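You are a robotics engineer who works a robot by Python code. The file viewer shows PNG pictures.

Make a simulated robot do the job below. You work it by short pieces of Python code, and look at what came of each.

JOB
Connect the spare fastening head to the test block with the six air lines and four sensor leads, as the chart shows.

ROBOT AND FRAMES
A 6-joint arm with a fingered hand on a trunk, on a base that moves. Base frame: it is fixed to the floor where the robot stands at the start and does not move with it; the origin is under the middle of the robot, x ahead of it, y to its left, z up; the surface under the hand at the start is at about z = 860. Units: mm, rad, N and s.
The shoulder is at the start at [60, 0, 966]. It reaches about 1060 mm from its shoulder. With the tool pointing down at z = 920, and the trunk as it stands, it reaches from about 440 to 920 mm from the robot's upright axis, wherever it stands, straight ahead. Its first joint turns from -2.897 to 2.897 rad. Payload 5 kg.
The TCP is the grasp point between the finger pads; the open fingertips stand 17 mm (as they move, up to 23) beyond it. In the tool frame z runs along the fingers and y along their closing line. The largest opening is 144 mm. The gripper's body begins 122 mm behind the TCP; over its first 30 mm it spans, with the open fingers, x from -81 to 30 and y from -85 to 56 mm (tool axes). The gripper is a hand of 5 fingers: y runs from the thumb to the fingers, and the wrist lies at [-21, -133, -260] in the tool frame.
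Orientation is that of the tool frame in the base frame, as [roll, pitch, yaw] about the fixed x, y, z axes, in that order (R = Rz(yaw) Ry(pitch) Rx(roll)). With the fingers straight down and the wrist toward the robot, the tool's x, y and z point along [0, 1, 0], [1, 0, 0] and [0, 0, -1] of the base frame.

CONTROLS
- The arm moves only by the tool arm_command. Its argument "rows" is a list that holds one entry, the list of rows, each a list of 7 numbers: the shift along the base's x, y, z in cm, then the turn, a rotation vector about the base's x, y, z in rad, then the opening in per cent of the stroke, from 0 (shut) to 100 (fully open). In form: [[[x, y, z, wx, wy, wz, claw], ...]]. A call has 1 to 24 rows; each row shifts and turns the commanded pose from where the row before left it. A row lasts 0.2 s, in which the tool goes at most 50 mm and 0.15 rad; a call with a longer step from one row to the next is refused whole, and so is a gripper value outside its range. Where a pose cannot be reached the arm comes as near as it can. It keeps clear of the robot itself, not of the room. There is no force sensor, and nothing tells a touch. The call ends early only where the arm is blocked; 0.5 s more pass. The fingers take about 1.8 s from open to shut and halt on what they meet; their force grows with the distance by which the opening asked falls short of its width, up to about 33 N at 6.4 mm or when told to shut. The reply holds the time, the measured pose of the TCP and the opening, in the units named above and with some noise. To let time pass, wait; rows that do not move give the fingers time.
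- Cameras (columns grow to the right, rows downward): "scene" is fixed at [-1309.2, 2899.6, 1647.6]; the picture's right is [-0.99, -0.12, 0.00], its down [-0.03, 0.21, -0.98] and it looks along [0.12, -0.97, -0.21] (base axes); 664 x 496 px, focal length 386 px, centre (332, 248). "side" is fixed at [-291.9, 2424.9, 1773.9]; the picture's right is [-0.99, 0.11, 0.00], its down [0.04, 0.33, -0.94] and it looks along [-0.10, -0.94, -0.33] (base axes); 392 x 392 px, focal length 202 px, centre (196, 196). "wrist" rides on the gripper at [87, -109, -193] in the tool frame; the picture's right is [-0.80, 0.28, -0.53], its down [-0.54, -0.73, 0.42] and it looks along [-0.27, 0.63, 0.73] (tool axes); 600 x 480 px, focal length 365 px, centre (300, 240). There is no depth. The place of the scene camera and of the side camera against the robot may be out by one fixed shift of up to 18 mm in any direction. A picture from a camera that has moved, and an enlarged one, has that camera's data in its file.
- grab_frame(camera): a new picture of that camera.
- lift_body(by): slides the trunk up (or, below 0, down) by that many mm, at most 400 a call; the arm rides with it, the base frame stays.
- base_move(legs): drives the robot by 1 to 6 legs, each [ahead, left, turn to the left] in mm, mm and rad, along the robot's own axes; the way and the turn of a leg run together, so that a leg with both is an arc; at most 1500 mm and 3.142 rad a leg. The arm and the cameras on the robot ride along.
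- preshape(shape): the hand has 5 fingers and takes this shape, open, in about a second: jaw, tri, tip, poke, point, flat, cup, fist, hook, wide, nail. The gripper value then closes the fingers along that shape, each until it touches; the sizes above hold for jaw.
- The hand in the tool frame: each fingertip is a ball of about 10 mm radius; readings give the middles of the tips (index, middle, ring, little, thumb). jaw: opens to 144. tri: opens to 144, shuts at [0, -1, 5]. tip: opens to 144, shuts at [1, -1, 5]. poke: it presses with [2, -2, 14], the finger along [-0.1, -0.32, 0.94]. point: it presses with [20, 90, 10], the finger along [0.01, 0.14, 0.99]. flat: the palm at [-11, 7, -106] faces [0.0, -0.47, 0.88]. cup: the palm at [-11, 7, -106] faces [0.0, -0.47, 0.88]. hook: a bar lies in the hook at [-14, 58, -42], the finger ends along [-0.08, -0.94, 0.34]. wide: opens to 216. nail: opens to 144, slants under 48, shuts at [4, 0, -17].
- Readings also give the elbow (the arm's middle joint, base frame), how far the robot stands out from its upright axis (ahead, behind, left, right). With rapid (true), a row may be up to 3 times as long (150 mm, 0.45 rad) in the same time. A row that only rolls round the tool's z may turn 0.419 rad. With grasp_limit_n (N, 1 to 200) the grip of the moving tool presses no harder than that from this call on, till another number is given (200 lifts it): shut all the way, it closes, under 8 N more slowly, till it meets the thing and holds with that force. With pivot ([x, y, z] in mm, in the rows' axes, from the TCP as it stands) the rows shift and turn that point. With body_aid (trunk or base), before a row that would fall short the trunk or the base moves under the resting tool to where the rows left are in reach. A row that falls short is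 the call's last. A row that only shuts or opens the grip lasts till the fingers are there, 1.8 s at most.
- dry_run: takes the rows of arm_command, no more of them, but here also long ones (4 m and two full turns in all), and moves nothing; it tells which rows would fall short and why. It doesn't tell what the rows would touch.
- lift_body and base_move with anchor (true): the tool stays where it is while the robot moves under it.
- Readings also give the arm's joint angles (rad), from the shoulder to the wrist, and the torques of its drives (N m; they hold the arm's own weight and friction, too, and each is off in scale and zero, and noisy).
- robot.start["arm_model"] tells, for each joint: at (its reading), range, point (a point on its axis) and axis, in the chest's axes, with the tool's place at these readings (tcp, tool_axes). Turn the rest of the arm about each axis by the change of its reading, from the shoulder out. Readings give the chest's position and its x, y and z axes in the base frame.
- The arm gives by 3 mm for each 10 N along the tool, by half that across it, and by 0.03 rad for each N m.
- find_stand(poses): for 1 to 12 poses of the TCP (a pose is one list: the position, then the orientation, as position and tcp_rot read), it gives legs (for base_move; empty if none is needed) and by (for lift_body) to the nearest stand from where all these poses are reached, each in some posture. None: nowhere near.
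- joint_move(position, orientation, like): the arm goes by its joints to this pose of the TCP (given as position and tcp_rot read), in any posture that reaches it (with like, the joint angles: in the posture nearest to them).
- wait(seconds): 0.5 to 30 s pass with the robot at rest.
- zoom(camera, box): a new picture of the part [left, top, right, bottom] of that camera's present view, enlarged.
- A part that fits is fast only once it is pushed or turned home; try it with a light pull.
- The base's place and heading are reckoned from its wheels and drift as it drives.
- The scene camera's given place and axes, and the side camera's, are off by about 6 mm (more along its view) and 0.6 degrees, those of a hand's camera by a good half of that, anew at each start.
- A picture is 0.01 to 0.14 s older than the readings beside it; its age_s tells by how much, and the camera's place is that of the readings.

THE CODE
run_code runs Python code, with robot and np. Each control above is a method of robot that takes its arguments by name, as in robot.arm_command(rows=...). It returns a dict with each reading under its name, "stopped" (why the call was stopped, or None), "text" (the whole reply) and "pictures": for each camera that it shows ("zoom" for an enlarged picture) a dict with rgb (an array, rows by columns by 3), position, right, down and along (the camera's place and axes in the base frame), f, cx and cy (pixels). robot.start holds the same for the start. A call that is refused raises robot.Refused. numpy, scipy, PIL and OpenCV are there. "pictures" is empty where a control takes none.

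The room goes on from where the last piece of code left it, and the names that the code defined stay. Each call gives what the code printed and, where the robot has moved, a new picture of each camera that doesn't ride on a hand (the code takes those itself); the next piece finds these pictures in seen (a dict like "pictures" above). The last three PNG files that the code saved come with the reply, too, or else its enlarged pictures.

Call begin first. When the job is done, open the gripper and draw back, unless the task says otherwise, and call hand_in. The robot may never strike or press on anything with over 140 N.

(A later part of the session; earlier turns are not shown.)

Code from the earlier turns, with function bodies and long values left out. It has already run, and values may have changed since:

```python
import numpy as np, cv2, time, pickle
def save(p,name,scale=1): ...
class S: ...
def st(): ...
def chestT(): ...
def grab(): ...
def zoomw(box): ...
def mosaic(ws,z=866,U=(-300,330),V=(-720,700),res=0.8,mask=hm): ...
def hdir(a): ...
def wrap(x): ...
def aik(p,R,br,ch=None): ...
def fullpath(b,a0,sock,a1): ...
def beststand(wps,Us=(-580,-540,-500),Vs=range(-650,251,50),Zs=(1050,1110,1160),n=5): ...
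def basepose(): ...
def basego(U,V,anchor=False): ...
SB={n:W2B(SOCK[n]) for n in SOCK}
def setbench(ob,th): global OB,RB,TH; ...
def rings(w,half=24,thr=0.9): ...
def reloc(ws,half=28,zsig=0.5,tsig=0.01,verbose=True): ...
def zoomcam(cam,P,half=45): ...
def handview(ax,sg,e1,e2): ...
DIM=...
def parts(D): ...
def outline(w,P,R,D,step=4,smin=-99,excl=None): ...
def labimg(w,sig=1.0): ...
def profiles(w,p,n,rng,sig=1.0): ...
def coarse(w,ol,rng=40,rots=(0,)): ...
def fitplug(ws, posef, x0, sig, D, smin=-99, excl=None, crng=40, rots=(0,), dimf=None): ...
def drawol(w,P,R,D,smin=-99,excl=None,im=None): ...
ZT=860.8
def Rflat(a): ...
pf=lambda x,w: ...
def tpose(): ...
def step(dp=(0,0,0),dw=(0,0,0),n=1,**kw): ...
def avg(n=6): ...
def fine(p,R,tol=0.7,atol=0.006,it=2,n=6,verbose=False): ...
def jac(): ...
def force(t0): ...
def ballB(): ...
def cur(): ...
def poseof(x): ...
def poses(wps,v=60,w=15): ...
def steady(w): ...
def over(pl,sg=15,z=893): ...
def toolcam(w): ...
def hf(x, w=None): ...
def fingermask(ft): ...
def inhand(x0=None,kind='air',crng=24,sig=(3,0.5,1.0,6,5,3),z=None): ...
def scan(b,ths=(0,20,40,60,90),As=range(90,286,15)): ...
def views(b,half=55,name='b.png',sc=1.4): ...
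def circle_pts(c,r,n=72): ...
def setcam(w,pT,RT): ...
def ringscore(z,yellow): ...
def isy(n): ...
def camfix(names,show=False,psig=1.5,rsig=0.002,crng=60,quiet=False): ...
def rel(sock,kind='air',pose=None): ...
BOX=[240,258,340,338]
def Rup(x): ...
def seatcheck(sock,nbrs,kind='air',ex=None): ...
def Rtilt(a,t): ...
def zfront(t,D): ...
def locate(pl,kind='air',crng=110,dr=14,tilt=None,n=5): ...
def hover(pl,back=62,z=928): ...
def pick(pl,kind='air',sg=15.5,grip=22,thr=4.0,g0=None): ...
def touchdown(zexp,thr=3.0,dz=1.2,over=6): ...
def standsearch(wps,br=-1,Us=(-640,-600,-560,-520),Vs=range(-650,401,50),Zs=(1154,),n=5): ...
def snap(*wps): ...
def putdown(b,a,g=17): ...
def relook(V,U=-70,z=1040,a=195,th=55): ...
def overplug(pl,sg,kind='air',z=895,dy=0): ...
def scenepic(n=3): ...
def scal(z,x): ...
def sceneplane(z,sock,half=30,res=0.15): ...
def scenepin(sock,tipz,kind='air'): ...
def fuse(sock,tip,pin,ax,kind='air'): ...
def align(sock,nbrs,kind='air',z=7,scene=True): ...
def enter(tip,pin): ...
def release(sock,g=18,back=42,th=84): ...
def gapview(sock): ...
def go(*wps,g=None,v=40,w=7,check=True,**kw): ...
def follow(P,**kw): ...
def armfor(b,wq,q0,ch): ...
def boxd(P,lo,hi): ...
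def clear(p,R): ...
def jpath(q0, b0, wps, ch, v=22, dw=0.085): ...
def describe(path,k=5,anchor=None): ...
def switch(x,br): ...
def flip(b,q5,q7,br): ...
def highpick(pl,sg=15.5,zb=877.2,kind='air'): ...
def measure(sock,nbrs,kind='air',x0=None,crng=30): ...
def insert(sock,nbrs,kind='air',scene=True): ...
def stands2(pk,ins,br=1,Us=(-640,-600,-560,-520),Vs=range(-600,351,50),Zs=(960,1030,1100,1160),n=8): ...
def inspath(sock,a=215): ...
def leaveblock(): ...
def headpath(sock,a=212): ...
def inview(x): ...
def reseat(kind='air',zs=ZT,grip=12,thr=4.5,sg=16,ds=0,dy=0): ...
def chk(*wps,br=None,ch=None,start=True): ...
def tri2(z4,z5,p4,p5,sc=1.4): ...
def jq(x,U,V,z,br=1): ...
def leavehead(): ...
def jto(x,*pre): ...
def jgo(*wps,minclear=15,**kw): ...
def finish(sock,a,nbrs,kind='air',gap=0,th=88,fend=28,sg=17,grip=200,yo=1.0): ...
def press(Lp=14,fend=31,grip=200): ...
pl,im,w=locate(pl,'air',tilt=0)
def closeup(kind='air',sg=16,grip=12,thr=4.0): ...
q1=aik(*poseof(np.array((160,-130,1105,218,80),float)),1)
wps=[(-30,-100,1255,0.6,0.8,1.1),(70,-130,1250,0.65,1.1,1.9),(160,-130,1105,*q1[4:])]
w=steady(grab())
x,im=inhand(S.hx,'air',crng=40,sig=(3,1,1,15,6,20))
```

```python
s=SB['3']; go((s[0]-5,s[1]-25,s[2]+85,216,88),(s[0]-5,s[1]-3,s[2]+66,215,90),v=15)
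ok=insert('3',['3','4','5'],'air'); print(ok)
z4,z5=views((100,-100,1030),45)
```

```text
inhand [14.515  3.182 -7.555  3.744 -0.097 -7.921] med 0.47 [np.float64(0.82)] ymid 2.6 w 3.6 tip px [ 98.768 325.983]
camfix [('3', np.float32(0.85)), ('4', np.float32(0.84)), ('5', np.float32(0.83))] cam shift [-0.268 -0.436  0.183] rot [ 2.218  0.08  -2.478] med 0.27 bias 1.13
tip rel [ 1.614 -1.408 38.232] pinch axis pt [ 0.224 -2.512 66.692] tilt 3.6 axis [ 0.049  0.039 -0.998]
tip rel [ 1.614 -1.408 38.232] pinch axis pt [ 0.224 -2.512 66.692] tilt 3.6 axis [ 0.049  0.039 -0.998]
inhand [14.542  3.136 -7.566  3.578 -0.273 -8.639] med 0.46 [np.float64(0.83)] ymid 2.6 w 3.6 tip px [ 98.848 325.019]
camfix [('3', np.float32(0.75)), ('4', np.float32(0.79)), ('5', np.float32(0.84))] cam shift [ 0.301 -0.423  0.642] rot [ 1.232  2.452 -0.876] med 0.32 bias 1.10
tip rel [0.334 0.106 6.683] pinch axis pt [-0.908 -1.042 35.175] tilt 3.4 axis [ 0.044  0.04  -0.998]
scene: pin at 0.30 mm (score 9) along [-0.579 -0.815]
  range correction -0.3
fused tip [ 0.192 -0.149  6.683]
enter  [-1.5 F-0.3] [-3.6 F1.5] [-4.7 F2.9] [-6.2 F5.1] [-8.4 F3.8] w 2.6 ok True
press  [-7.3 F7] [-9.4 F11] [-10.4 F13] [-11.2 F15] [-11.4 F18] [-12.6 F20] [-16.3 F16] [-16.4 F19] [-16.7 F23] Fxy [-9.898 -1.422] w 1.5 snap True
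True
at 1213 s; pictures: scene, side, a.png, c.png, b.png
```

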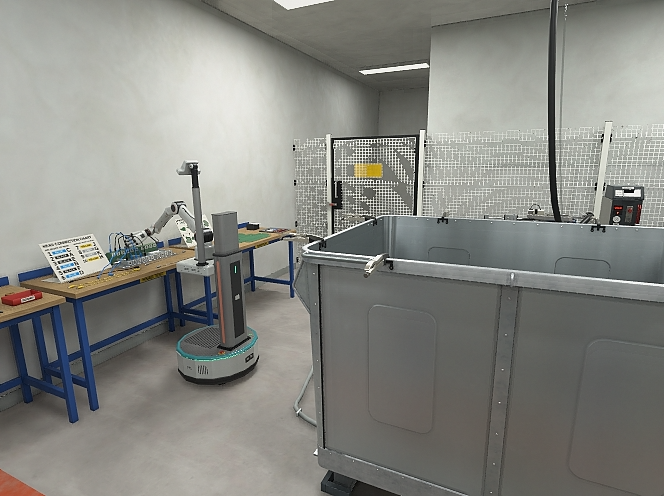

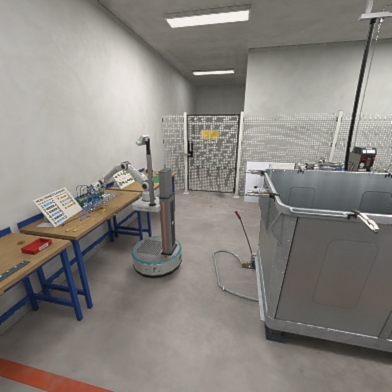

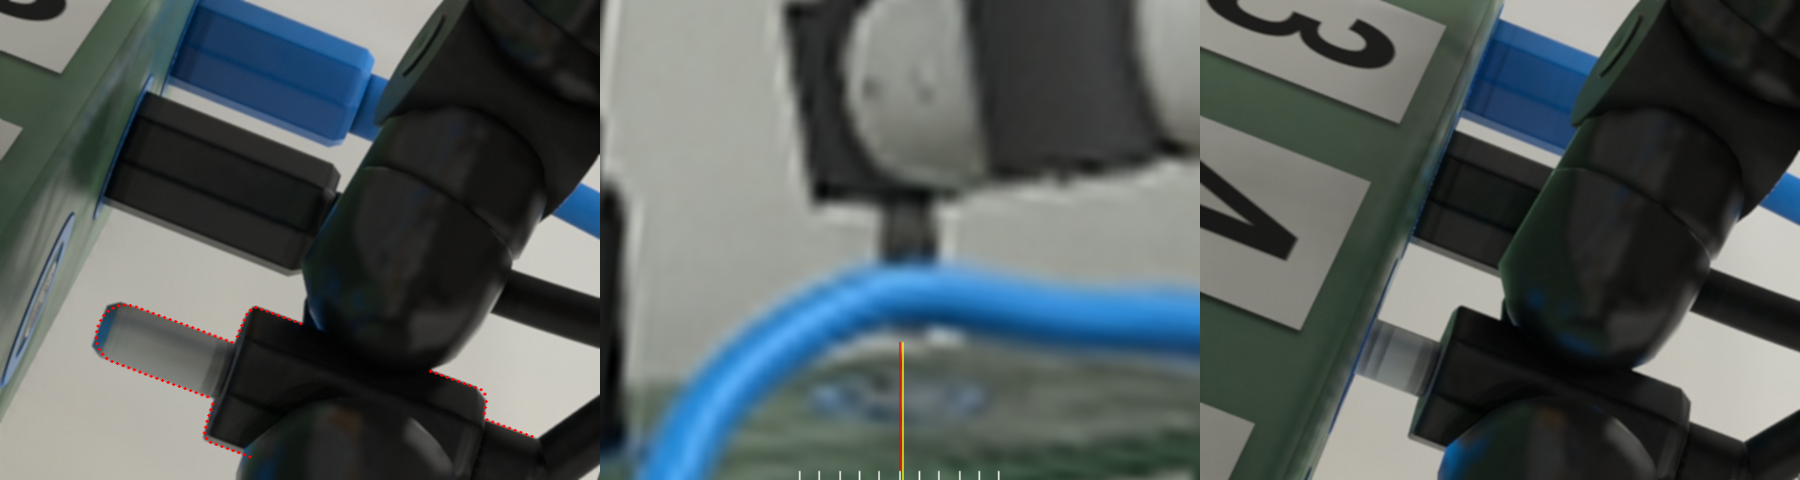

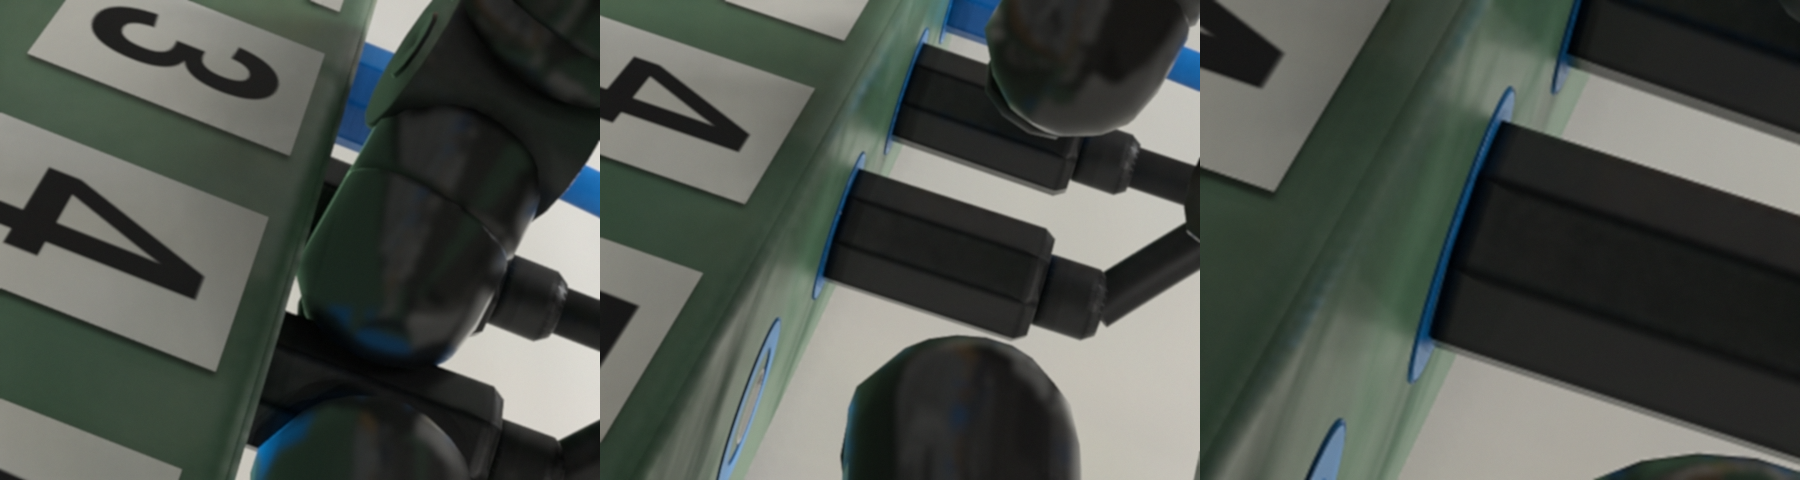

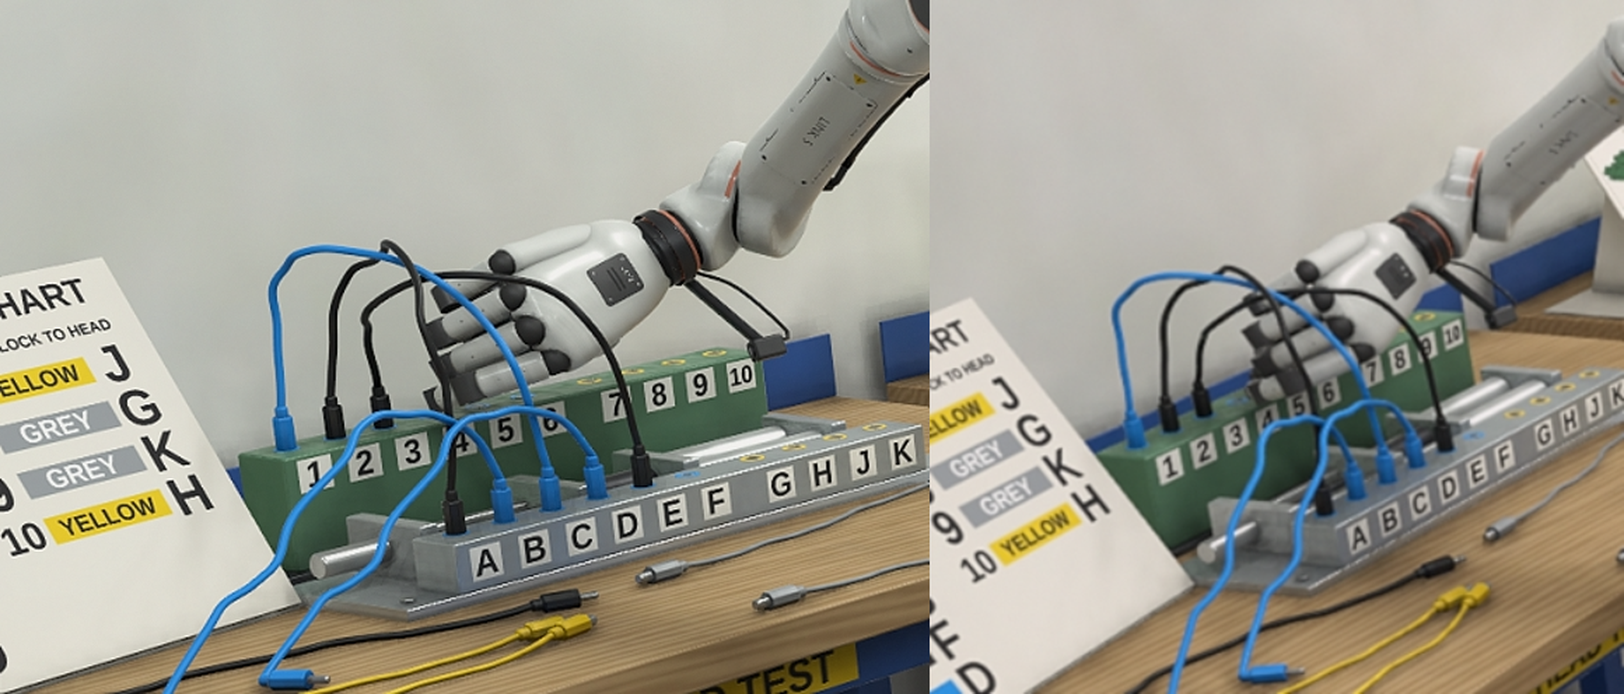

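```python
leaveblock(); print(cur())
pl=[-108,315,867.4,135]; h=hover(pl); U,V=basepose()[0]
print(jq(h,U,V,1104),jq((-97,304,872,135,0),U,V,1104),jq(inspath('4')[2],U,V,1104))
jto((-110,270,1100,135,0),(0,-260,1270,0.5,1.0,1.2),(-90,-150,1280,0.5,0.8,-0.2),(-120,120,1220,0.6,0.7,-0.6))
avg(2); w=steady(grab()); save(w['rgb'],'a.png',1.3); save(mosaic([w],V=(100,600),U=(-300,100),res=0.5),'b.png')
```

```text
[ 103.969 -273.498 1140.053  215.176   69.905]
(array([-0.6 ,  0.68,  1.52,  0.76,  0.58, -0.93]), np.float64(1.05)) (array([-0.68,  0.75,  1.55,  0.97,  0.45, -1.03]), np.float64(1.01)) (array([0.18, 0.96, 1.2 , 0.92, 1.59, 2.34]), np.float64(0.66))
at 1231 s; pictures: scene, side, a.png, b.png
```

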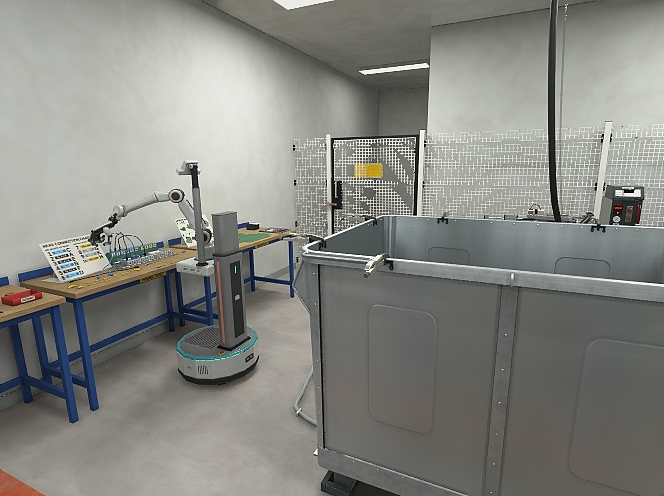

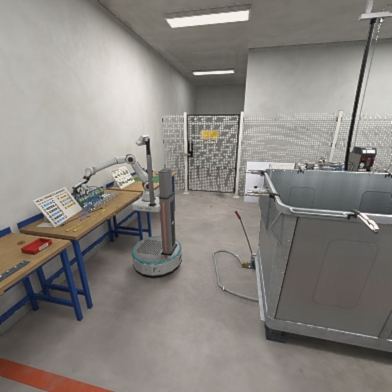

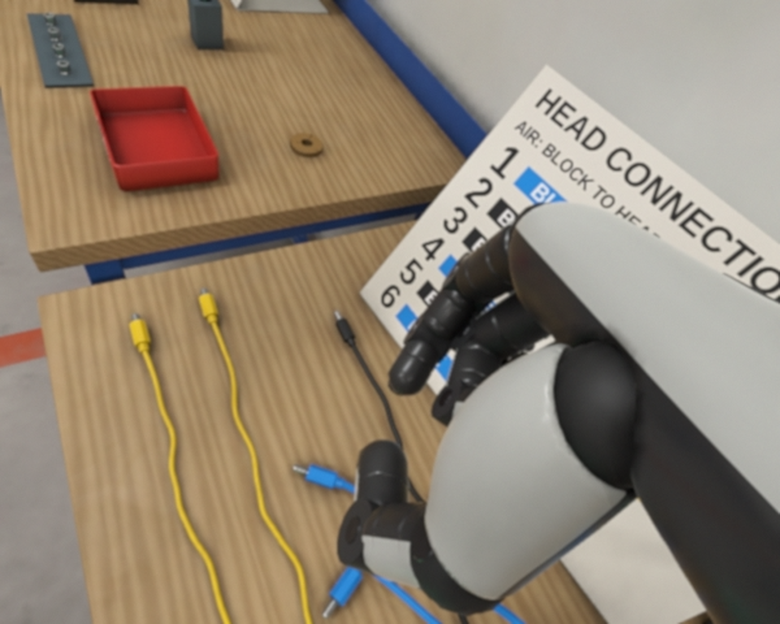

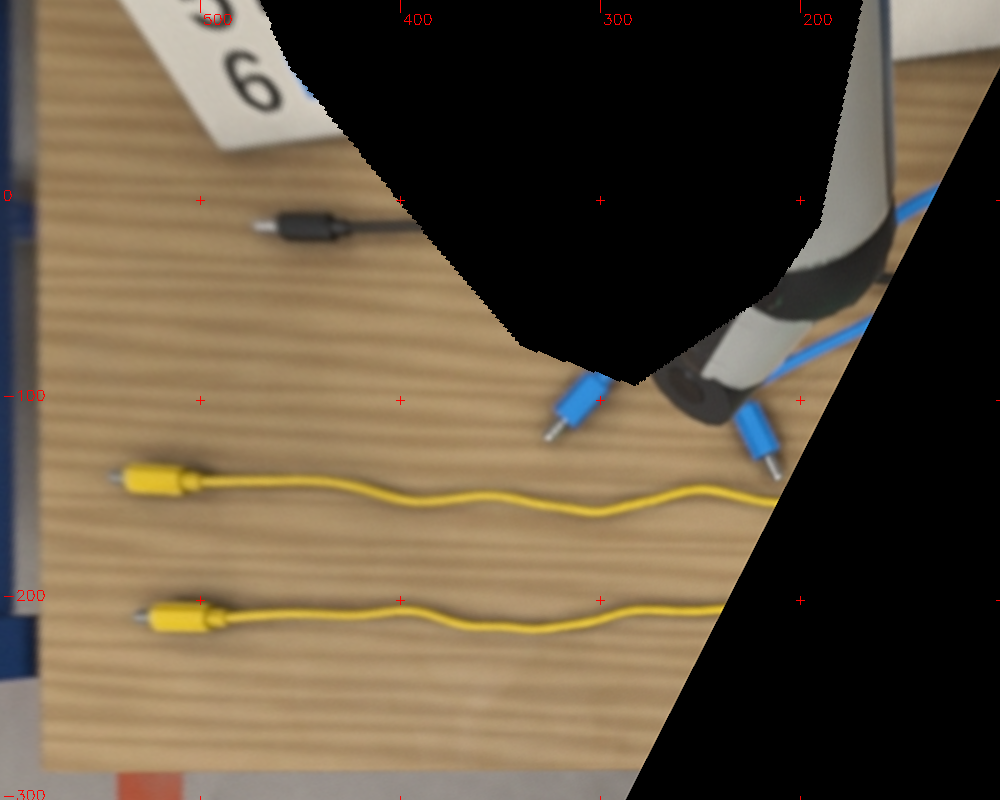

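```python
def approach(pl,kind='air',sg=17,g=None):
    d=np.array([np.cos(np.radians(pl[3])),np.sin(np.radians(pl[3]))]); t=pl[4] if len(pl)>4 else 0; th=np.clip(t,0,20)*0.8
    S.g=g or (16 if kind=='air' else 18); step()
    b=np.r_[pl[:2]-sg*d,886,pl[3],th]; go((*b[:2],905,*b[3:]),b,v=15); print('over',fine(*poseof(b),n=4,it=1,tol=1.0)[0]); avg(2)
    x,im=inhand([sg,1.8,-(ballB()[2]-ZT-DIM[kind]['af']/2),t-th,0,0],kind,crng=60,sig=(4,4,0.3,3,10,10)); return x,np.hstack([steady(grab())['rgb'],im])
pl=[-110,318,867.4,138]; h=hover(pl); go((h[0],h[1],1010,138,0),h)
pl,im0,w=locate(pl,'air',tilt=0)
x,im=approach(pl); save(np.hstack([im0,im]),'a.png')
```

```text
plug [-109.152  320.018  867.367  135.078    5.717] med 0.71 [np.float64(0.67)]
over [-1.273  0.668 -0.953]
inhand [ 18.865  -1.183 -19.033   3.926  -1.01   -3.734] med 0.51 [np.float64(0.61)] ymid 0.2 w 21.6 tip px [ 62.169 321.086]
at 1240 s; pictures: scene, side, a.png
```

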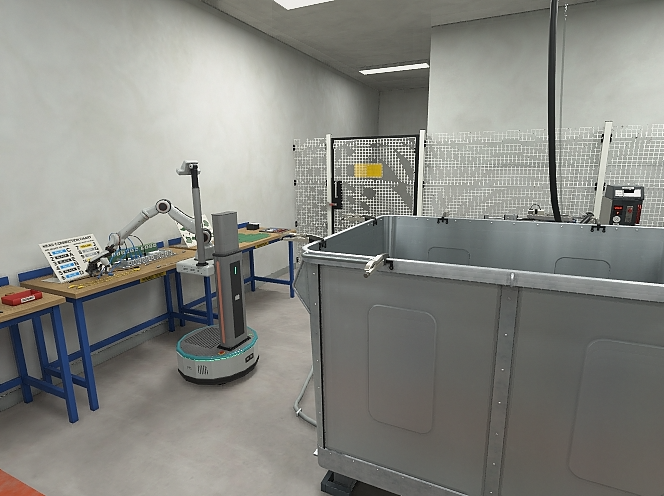

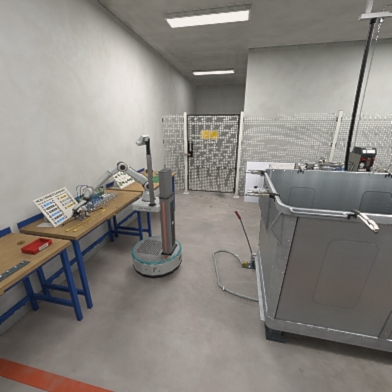

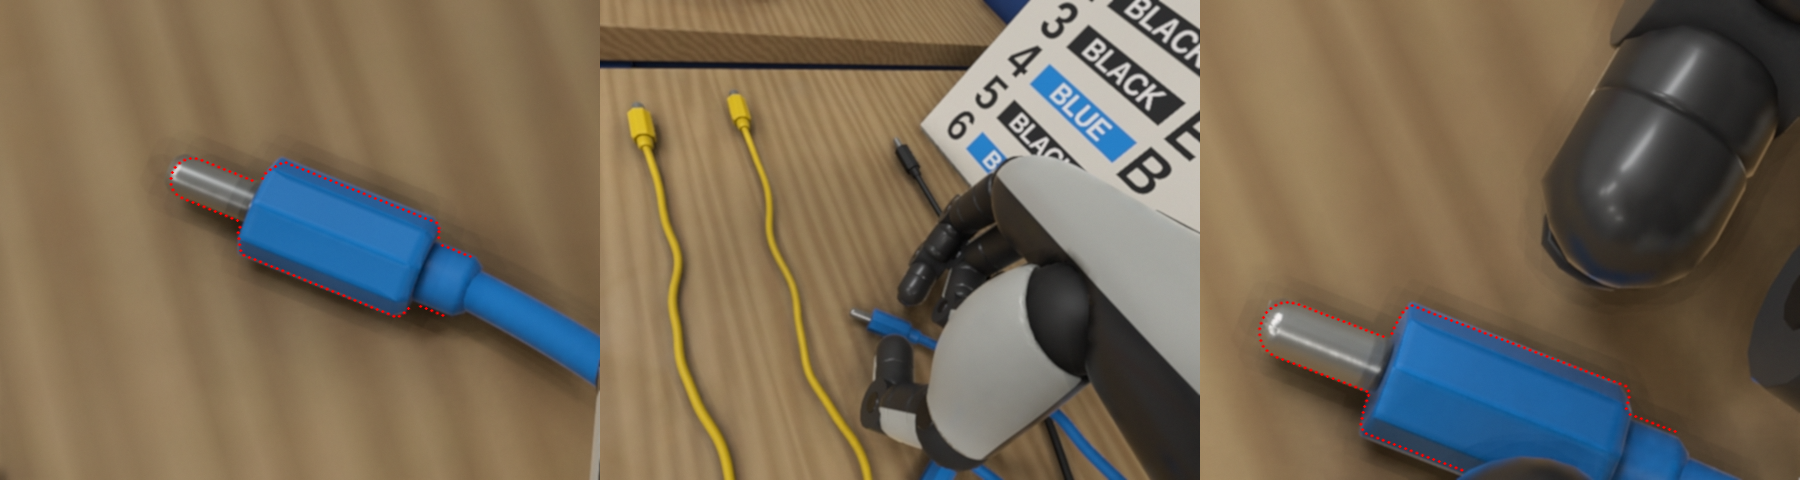

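```python
def centre(x,sg=17,y0=1.3):
    c=cur(); al=x[0]+x[2]*np.sin(np.radians(c[4]))*0.75
    step(hdir(c[3])*(al-sg)+S.R[:,1]*(y0-x[1]))
centre(x,17); im=closeup(sg=17); save(im,'a.png'); print(S.q)
q1=aik(*poseof(np.array((170,-165,1105,218,80),float)),1); print(q1)
wps=[(-120,230,1050,0.75,0.55,-0.7),(-90,120,1220,0.6,0.65,0.2),(-10,-10,1300,0.6,0.8,1.1),(100,-110,1285,0.65,1.1,1.9),(170,-165,1180,0.65,1.5,2.45),(170,-165,1105,*q1[4:])]
describe(jpath(S.q,ballB(),wps,chestT()),4,'B')
```

```text
touch  [876.1 875.3 F-1.3] [874.7 873.1 F-2.1] [873.3 872.3 F0.2] [871.9 872.4 F3.6] [870.5 872.9 F7.0]
grip 9.7 9.1
inhand [18.083  4.637 -1.462 -2.414  2.961 -1.897] med 0.42 [np.float64(0.56)] ymid 2.3 w 8.1 tip px [ 67.908 298.723]
[-0.724  0.696  0.     1.543  0.707  0.421 -0.787]
[0.203 0.847 0.    0.972 0.6   1.809 2.67 ]
[-99. 298. 918.] pin [-0.69  0.72 -0.06] y [ 0.72  0.69 -0.  ] q [-0.71  0.65  1.58  0.71  0.44 -0.78] table 46 L 338
[-111.  259.  994.] pin [-0.62  0.78  0.03] y [0.78 0.62 0.01] q [-0.65  0.44  1.73  0.73  0.5  -0.73] table 121 L 306
[-117.  220. 1066.] pin [-0.51  0.85  0.14] y [0.86 0.51 0.01] q [-0.59  0.26  1.83  0.74  0.56 -0.62] head 176 L 292
[-106.  180. 1127.] pin [-0.24  0.92  0.31] y [ 0.96  0.27 -0.08] q [-0.51  0.12  1.9   0.68  0.6  -0.29] head 197 L 287
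[ -95.  140. 1189.] pin [0.05 0.89 0.46] y [ 0.98  0.04 -0.19] q [-0.44 -0.01  1.94  0.63  0.63  0.04] head 238 L 302
[ -75.   96. 1235.] pin [0.35 0.74 0.57] y [ 0.92 -0.17 -0.36] q [-0.35 -0.1   1.95  0.6   0.68  0.36] head 265 L 315
[ -46.   49. 1264.] pin [0.64 0.48 0.6 ] y [ 0.76 -0.3  -0.58] q [-0.26 -0.13  1.94  0.6   0.73  0.69] head 280 L 323
[ -17.    2. 1293.] pin [0.83 0.16 0.53] y [ 0.55 -0.32 -0.77] q [-0.17 -0.14  1.91  0.6   0.79  1.02] chart 297 L 341
[  23.  -40. 1296.] pin [ 0.94 -0.17  0.3 ] y [ 0.27 -0.2  -0.94] q [-0.09 -0.06  1.83  0.62  0.89  1.34] chart 289 L 344
[  67.  -80. 1290.] pin [ 0.91 -0.41 -0.03] y [-0.01  0.04 -1.  ] q [-0.01  0.05  1.71  0.64  1.01  1.66] wall 257 L 349
[ 110. -118. 1270.] pin [ 0.75 -0.52 -0.4 ] y [-0.26  0.33 -0.91] q [0.06 0.2  1.56 0.65 1.16 1.98] wall 207 L 352
[ 150. -149. 1210.] pin [ 0.44 -0.43 -0.79] y [-0.48  0.62 -0.62] q [0.14 0.43 1.35 0.65 1.39 2.29] wall 155 L 329
[ 170. -165. 1143.] pin [ 0.06 -0.22 -0.97] y [-0.59  0.77 -0.21] q [0.19 0.7  1.11 0.62 1.65 2.56] wall 128 L 299
[ 170. -165. 1105.] pin [-0.14 -0.11 -0.98] y [-0.62  0.79 -0.  ] q [0.2  0.85 0.97 0.6  1.81 2.67] wall 126 L 277
at 1254 s; pictures: scene, side, a.png
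```

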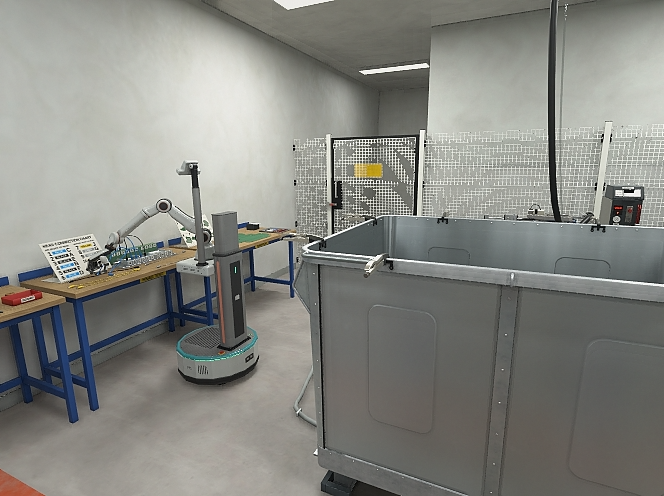

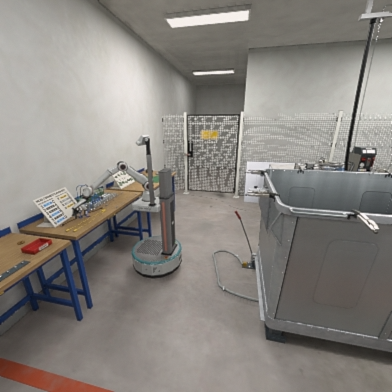

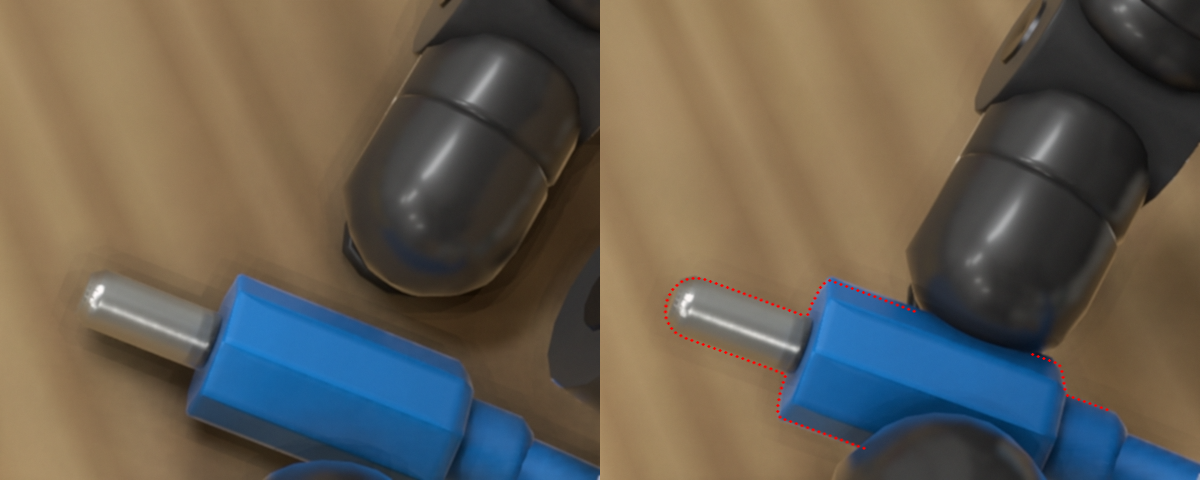

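```python
wps=[(-95,250,1080,0.75,0.55,-0.7),(-70,140,1250,0.6,0.65,0.2),(-10,0,1325,0.6,0.8,1.1),(100,-110,1300,0.65,1.1,1.9),(175,-175,1200,0.65,1.5,2.45),(170,-165,1105,*q1[4:])]
jgo(*wps[:3]); z4,z5=views((0,0,1130),55,'a.png')
jgo(*wps[3:]); avg(3)
w=steady(grab()); x,im=inhand(S.hx,'air',crng=40,sig=(3,1,1,15,6,20)); save(np.hstack([w['rgb'],im]),'c.png')
z4,z5=views((100,-100,1060),45)
```

```text
inhand [18.766  4.836 -3.877 -3.741  3.628 -7.724] med 0.55 [np.float64(0.93)] ymid 1.9 w 4.7 tip px [ 57.846 308.535]
at 1268 s; pictures: scene, side, a.png, c.png, b.png
```

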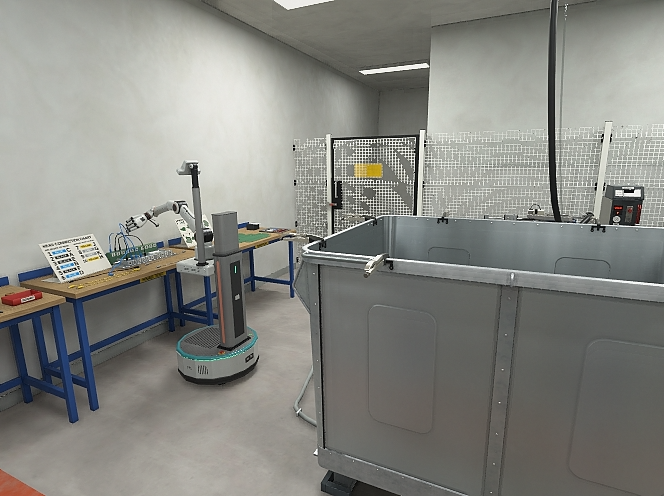

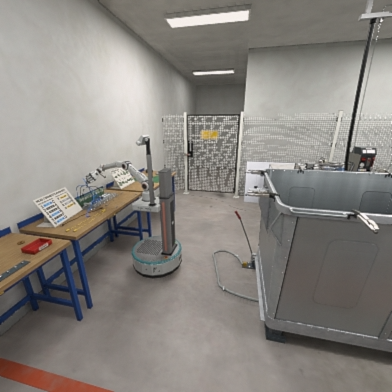

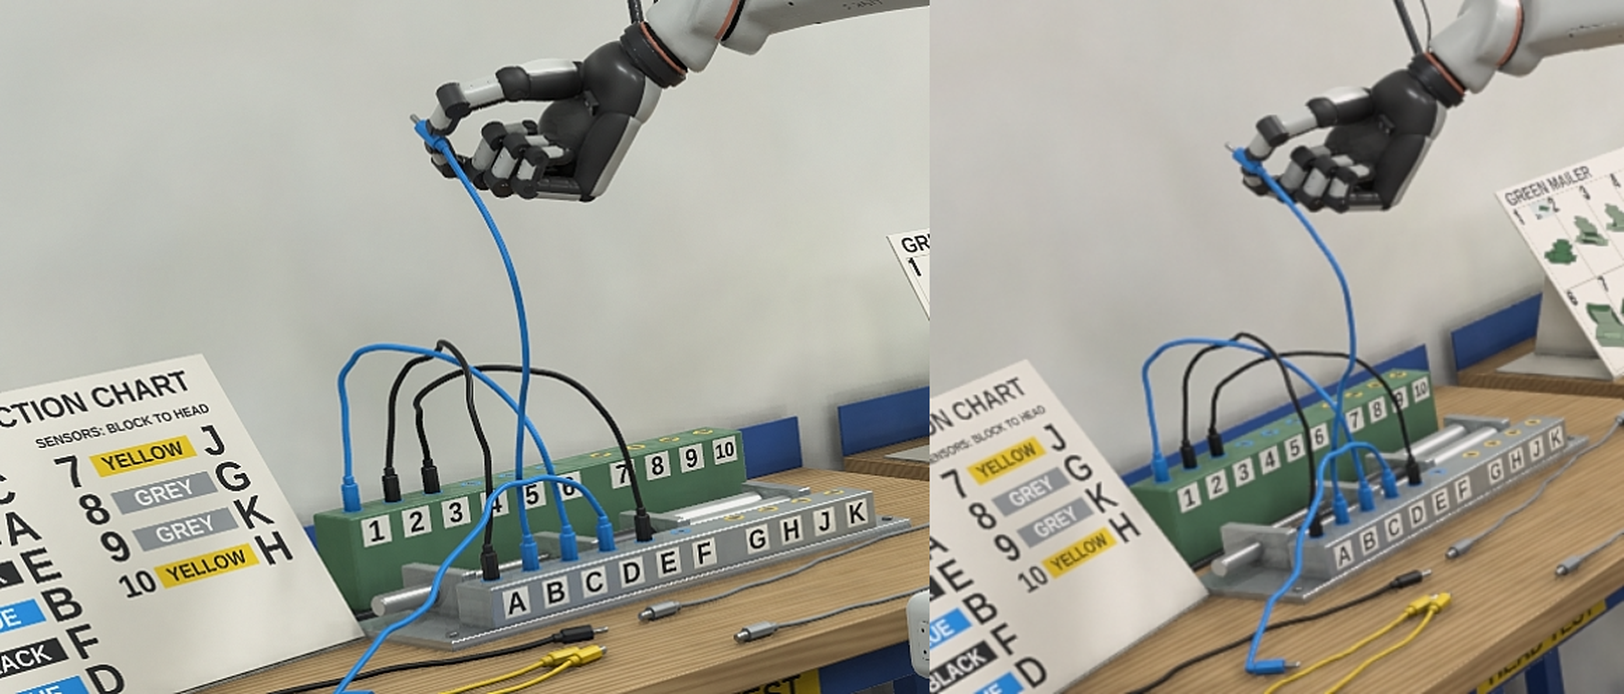

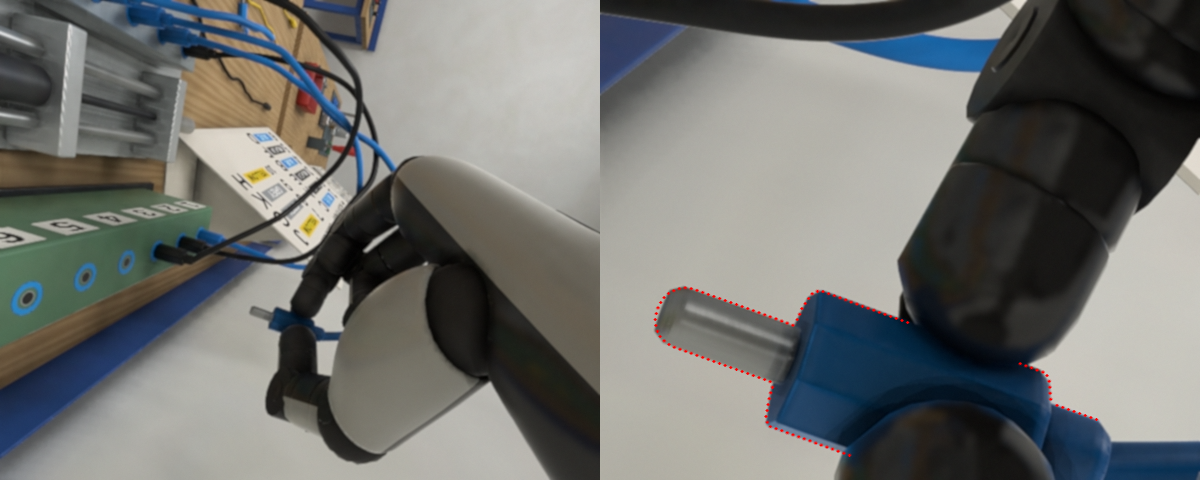

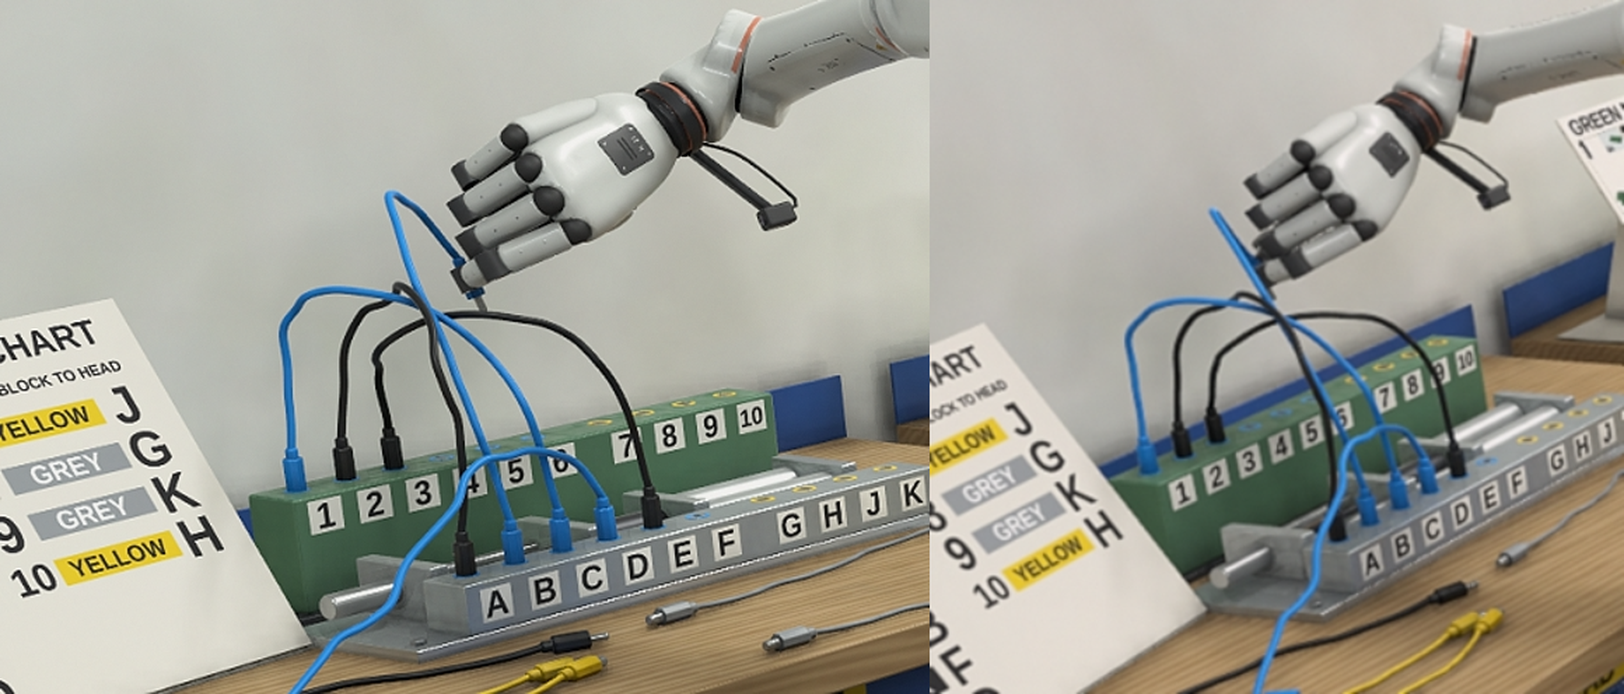

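```python
s=SB['4']; go((s[0]-5,s[1]-25,s[2]+90,216,90),(s[0]-5,s[1]-3,s[2]+70,215,92),v=15)
ok=insert('4',['4','5','6'],'air'); print(ok)
z4,z5=views((100,-100,1030),45)
```

```text
inhand [18.564  3.968 -5.341 -3.913  2.492 -5.041] med 0.47 [np.float64(0.93)] ymid 2.4 w 4.2 tip px [ 62.098 305.814]
camfix [('4', np.float32(0.84)), ('5', np.float32(0.82)), ('6', np.float32(0.85))] cam shift [-0.566  0.179 -1.207] rot [ 2.267  0.135 -2.976] med 0.28 bias 1.11
tip rel [ 2.573 -4.457 36.085] pinch axis pt [ 2.829 -2.521 68.591] tilt 3.4 axis [-0.008 -0.059 -0.998]
tip rel [ 2.573 -4.457 36.085] pinch axis pt [ 2.829 -2.521 68.591] tilt 3.4 axis [-0.008 -0.059 -0.998]
inhand [18.566  3.901 -5.383 -4.048  2.377 -4.881] med 0.47 [np.float64(0.93)] ymid 2.4 w 4.2 tip px [ 62.426 305.06 ]
camfix [('4', np.float32(0.72)), ('5', np.float32(0.75)), ('6', np.float32(0.82))] cam shift [0.031 0.448 0.624] rot [ 2.784  1.441 -1.47 ] med 0.32 bias 1.16
tip rel [-0.565 -1.304  6.13 ] pinch axis pt [-0.166  0.62  38.637] tilt 3.5 axis [-0.012 -0.059 -0.998]
scene: pin at 1.80 mm (score 29) along [-0.587 -0.81 ]
  range correction -0.7
inhand [18.548  3.907 -5.436 -4.105  2.471 -4.993] med 0.47 [np.float64(0.94)] ymid 2.4 w 4.2 tip px [ 62.454 305.54 ]
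camfix [('4', np.float32(0.67)), ('5', np.float32(0.72)), ('6', np.float32(0.81))] cam shift [-0.657 -0.056  0.94 ] rot [ 2.915  1.11  -1.204] med 0.35 bias 1.08
tip rel [-0.176  0.886  5.042] pinch axis pt [ 0.209  2.865 37.528] tilt 3.6 axis [-0.012 -0.061 -0.998]
scene: pin at 0.15 mm (score 27) along [-0.587 -0.81 ]
  range correction -1.1
fused tip [-0.685 -0.036  5.042]
enter  [-1.6 F0.1] [-5.0 F0.6] [-5.0 F3.6] [-6.1 F4.3] [-7.5 F7.1] w 3.8 ok True
press  [-8.4 F6] [-8.8 F9] [-11.2 F11] [-10.7 F14] [-12.4 F16] [-15.4 F14] [-16.6 F15] [-16.8 F21] [-16.9 F22] [-18.9 F25] [-19.3 F27] [-19.3 F30] [-21.8 F32] Fxy [-13.571  -3.04 ] w 2.8 snap False
True
at 1300 s; pictures: scene, side, a.png, c.png, b.png
```

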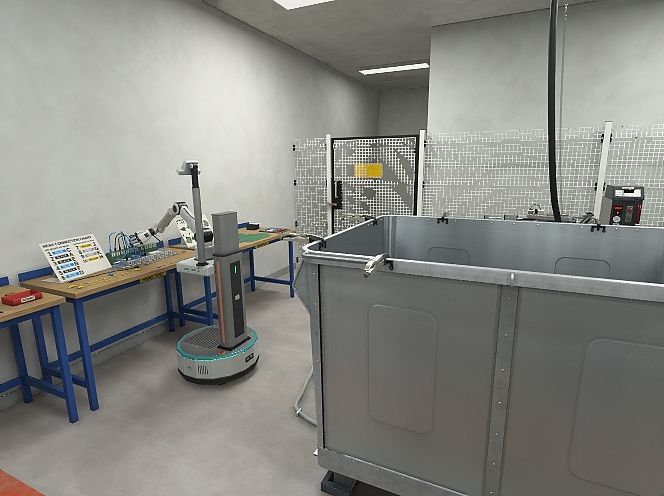

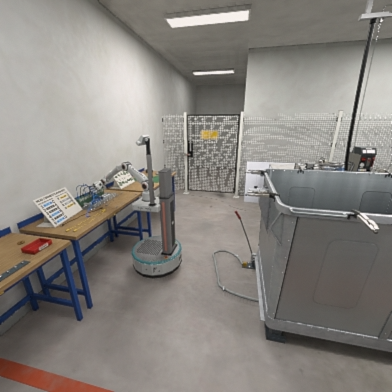

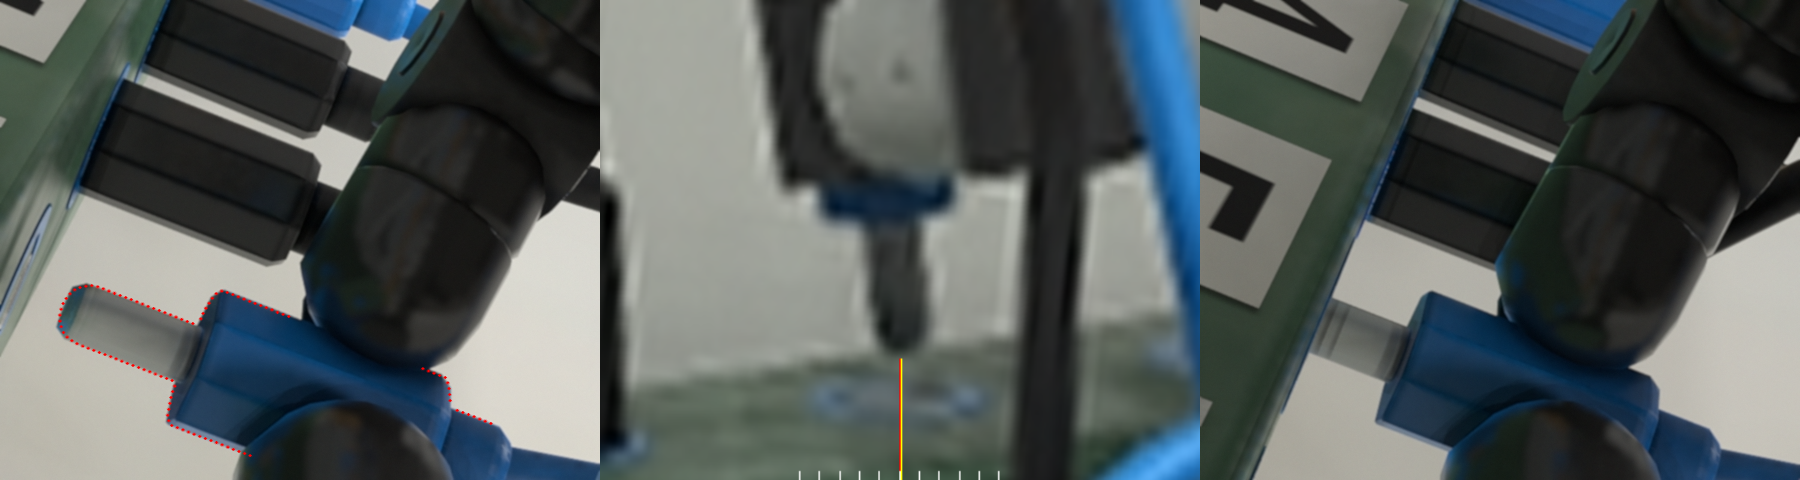

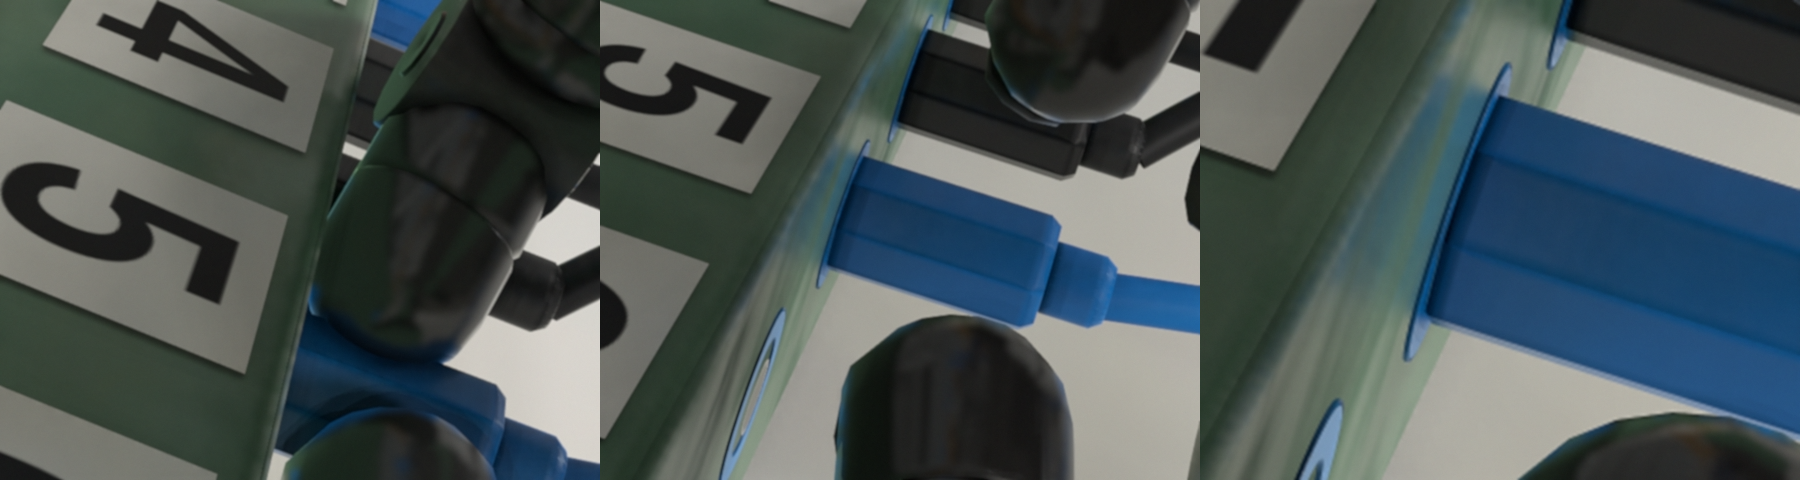

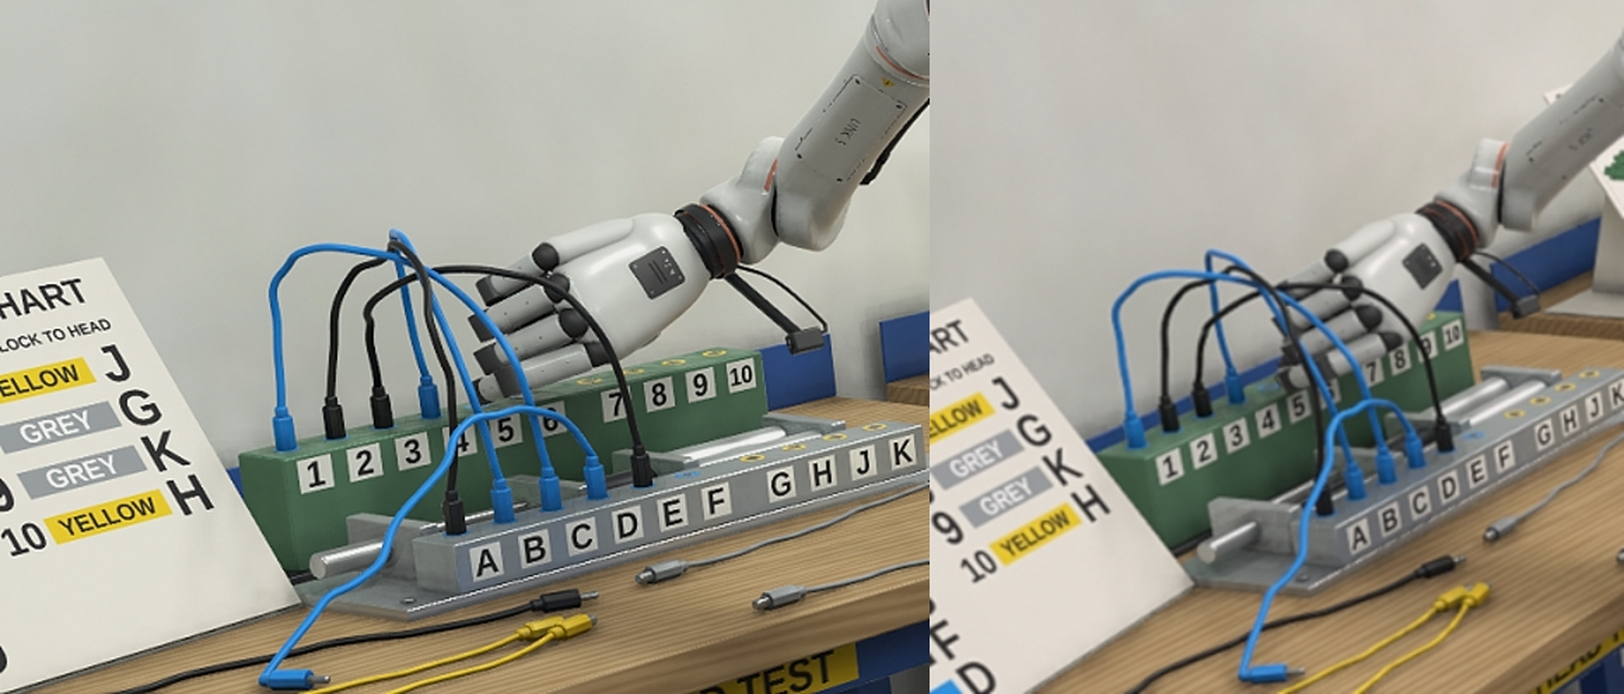

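```python
def press(Lp=14,fend=29,grip=200):
    step(grasp_limit_n=grip); s=''; Fp=0; zp=0; snapd=False
    for k in range(16):
        step((0,0,-1.9)); avg(2); F=force(S.t0); dz=(ballB()-S.b0)[2]; s+=' [%.1f F%.0f]'%(dz,F[2])
        if k and (F[2]<Fp-1.5 or zp-dz>3.0) and dz<-Lp+1: snapd=True
        Fp=F[2]; zp=dz
        if (snapd and F[2]>23) or (F[2]>fend and dz<-Lp) or F[2]>fend+6 or dz<-Lp-8.5: break
    print('press',s,'Fxy',F[:2],'w',S.w,'snap',snapd); im=zoomw(BOX)['rgb']
    step((0,0,min(F[2],36)/3.8),n=2); return im
leaveblock()
pl=[-13,461,867.4,90]; h=hover(pl); b=(-13,444,872,90,0)
print(clear(*poseof(np.array(h,float))),clear(*poseof(np.array(b,float))))
for U,V in [(-644,-243),(-644,-100),(-680,-100),(-680,50),(-680,200),(-640,200)]:
    print((U,V),jq(h,U,V,1104),jq(b,U,V,1104),jq(headpath('F')[2],U,V,1104))
```

```text
{'chart': np.float64(37.689291237770696), 'block': np.float64(282.401831229465), 'head': np.float64(224.7906022627753), 'table': np.float64(55.79513302334851), 'wall': np.float64(276.00000000000006)} {'chart': np.float64(1.741339406264645), 'block': np.float64(321.5859761330248), 'head': np.float64(256.7531564549173), 'table': np.float64(-0.20486697665148768), 'wall': np.float64(275.99999999999994)}
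(-644, -243) (array([-0.89,  0.92,  1.09, -0.77,  0.63,  1.27]), np.float64(1.06)) (array([-0.92,  1.13,  0.85, -0.78,  0.68,  1.28]), np.float64(0.82)) (array([0.4 , 0.68, 1.89, 0.88, 1.64, 1.88]), np.float64(0.68))
(-644, -100) (array([-0.73,  0.63,  1.6 , -0.84,  0.34,  1.43]), np.float64(0.97)) (array([-0.79,  0.79,  1.47, -1.  ,  0.35,  1.62]), np.float64(1.09)) (array([0.63, 0.81, 1.63, 0.58, 1.87, 1.86]), np.float64(0.94))
(-680, -100) (array([-0.69,  0.7 ,  1.48, -0.7 ,  0.36,  1.24]), np.float64(1.08)) (array([-0.75,  0.86,  1.35, -0.83,  0.36,  1.41]), np.float64(1.2)) (array([0.59, 0.87, 1.51, 0.6 , 1.87, 1.92]), np.float64(0.99))
(-680, 50) (array([-0.47,  0.5 ,  1.81, -0.32,  0.13,  0.83]), np.float64(0.75)) (array([-0.55,  0.65,  1.74, -1.14,  0.1 ,  1.72]), np.float64(0.83)) (array([0.77, 1.13, 1.01, 0.32, 2.2 , 1.9 ]), np.float64(0.66))
(-680, 200) (array([-0.19,  0.39,  1.99,  1.17,  0.19, -0.89]), np.float64(0.58)) (array([-0.28,  0.52,  1.96,  2.07,  0.12, -1.69]), np.float64(0.61)) None
(-640, 200) (array([-0.21,  0.31,  2.11,  1.45,  0.16, -1.15]), np.float64(0.45)) (array([-0.31,  0.45,  2.08,  2.49,  0.16, -2.11]), np.float64(0.37)) None
at 1304 s; pictures: scene, side
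```

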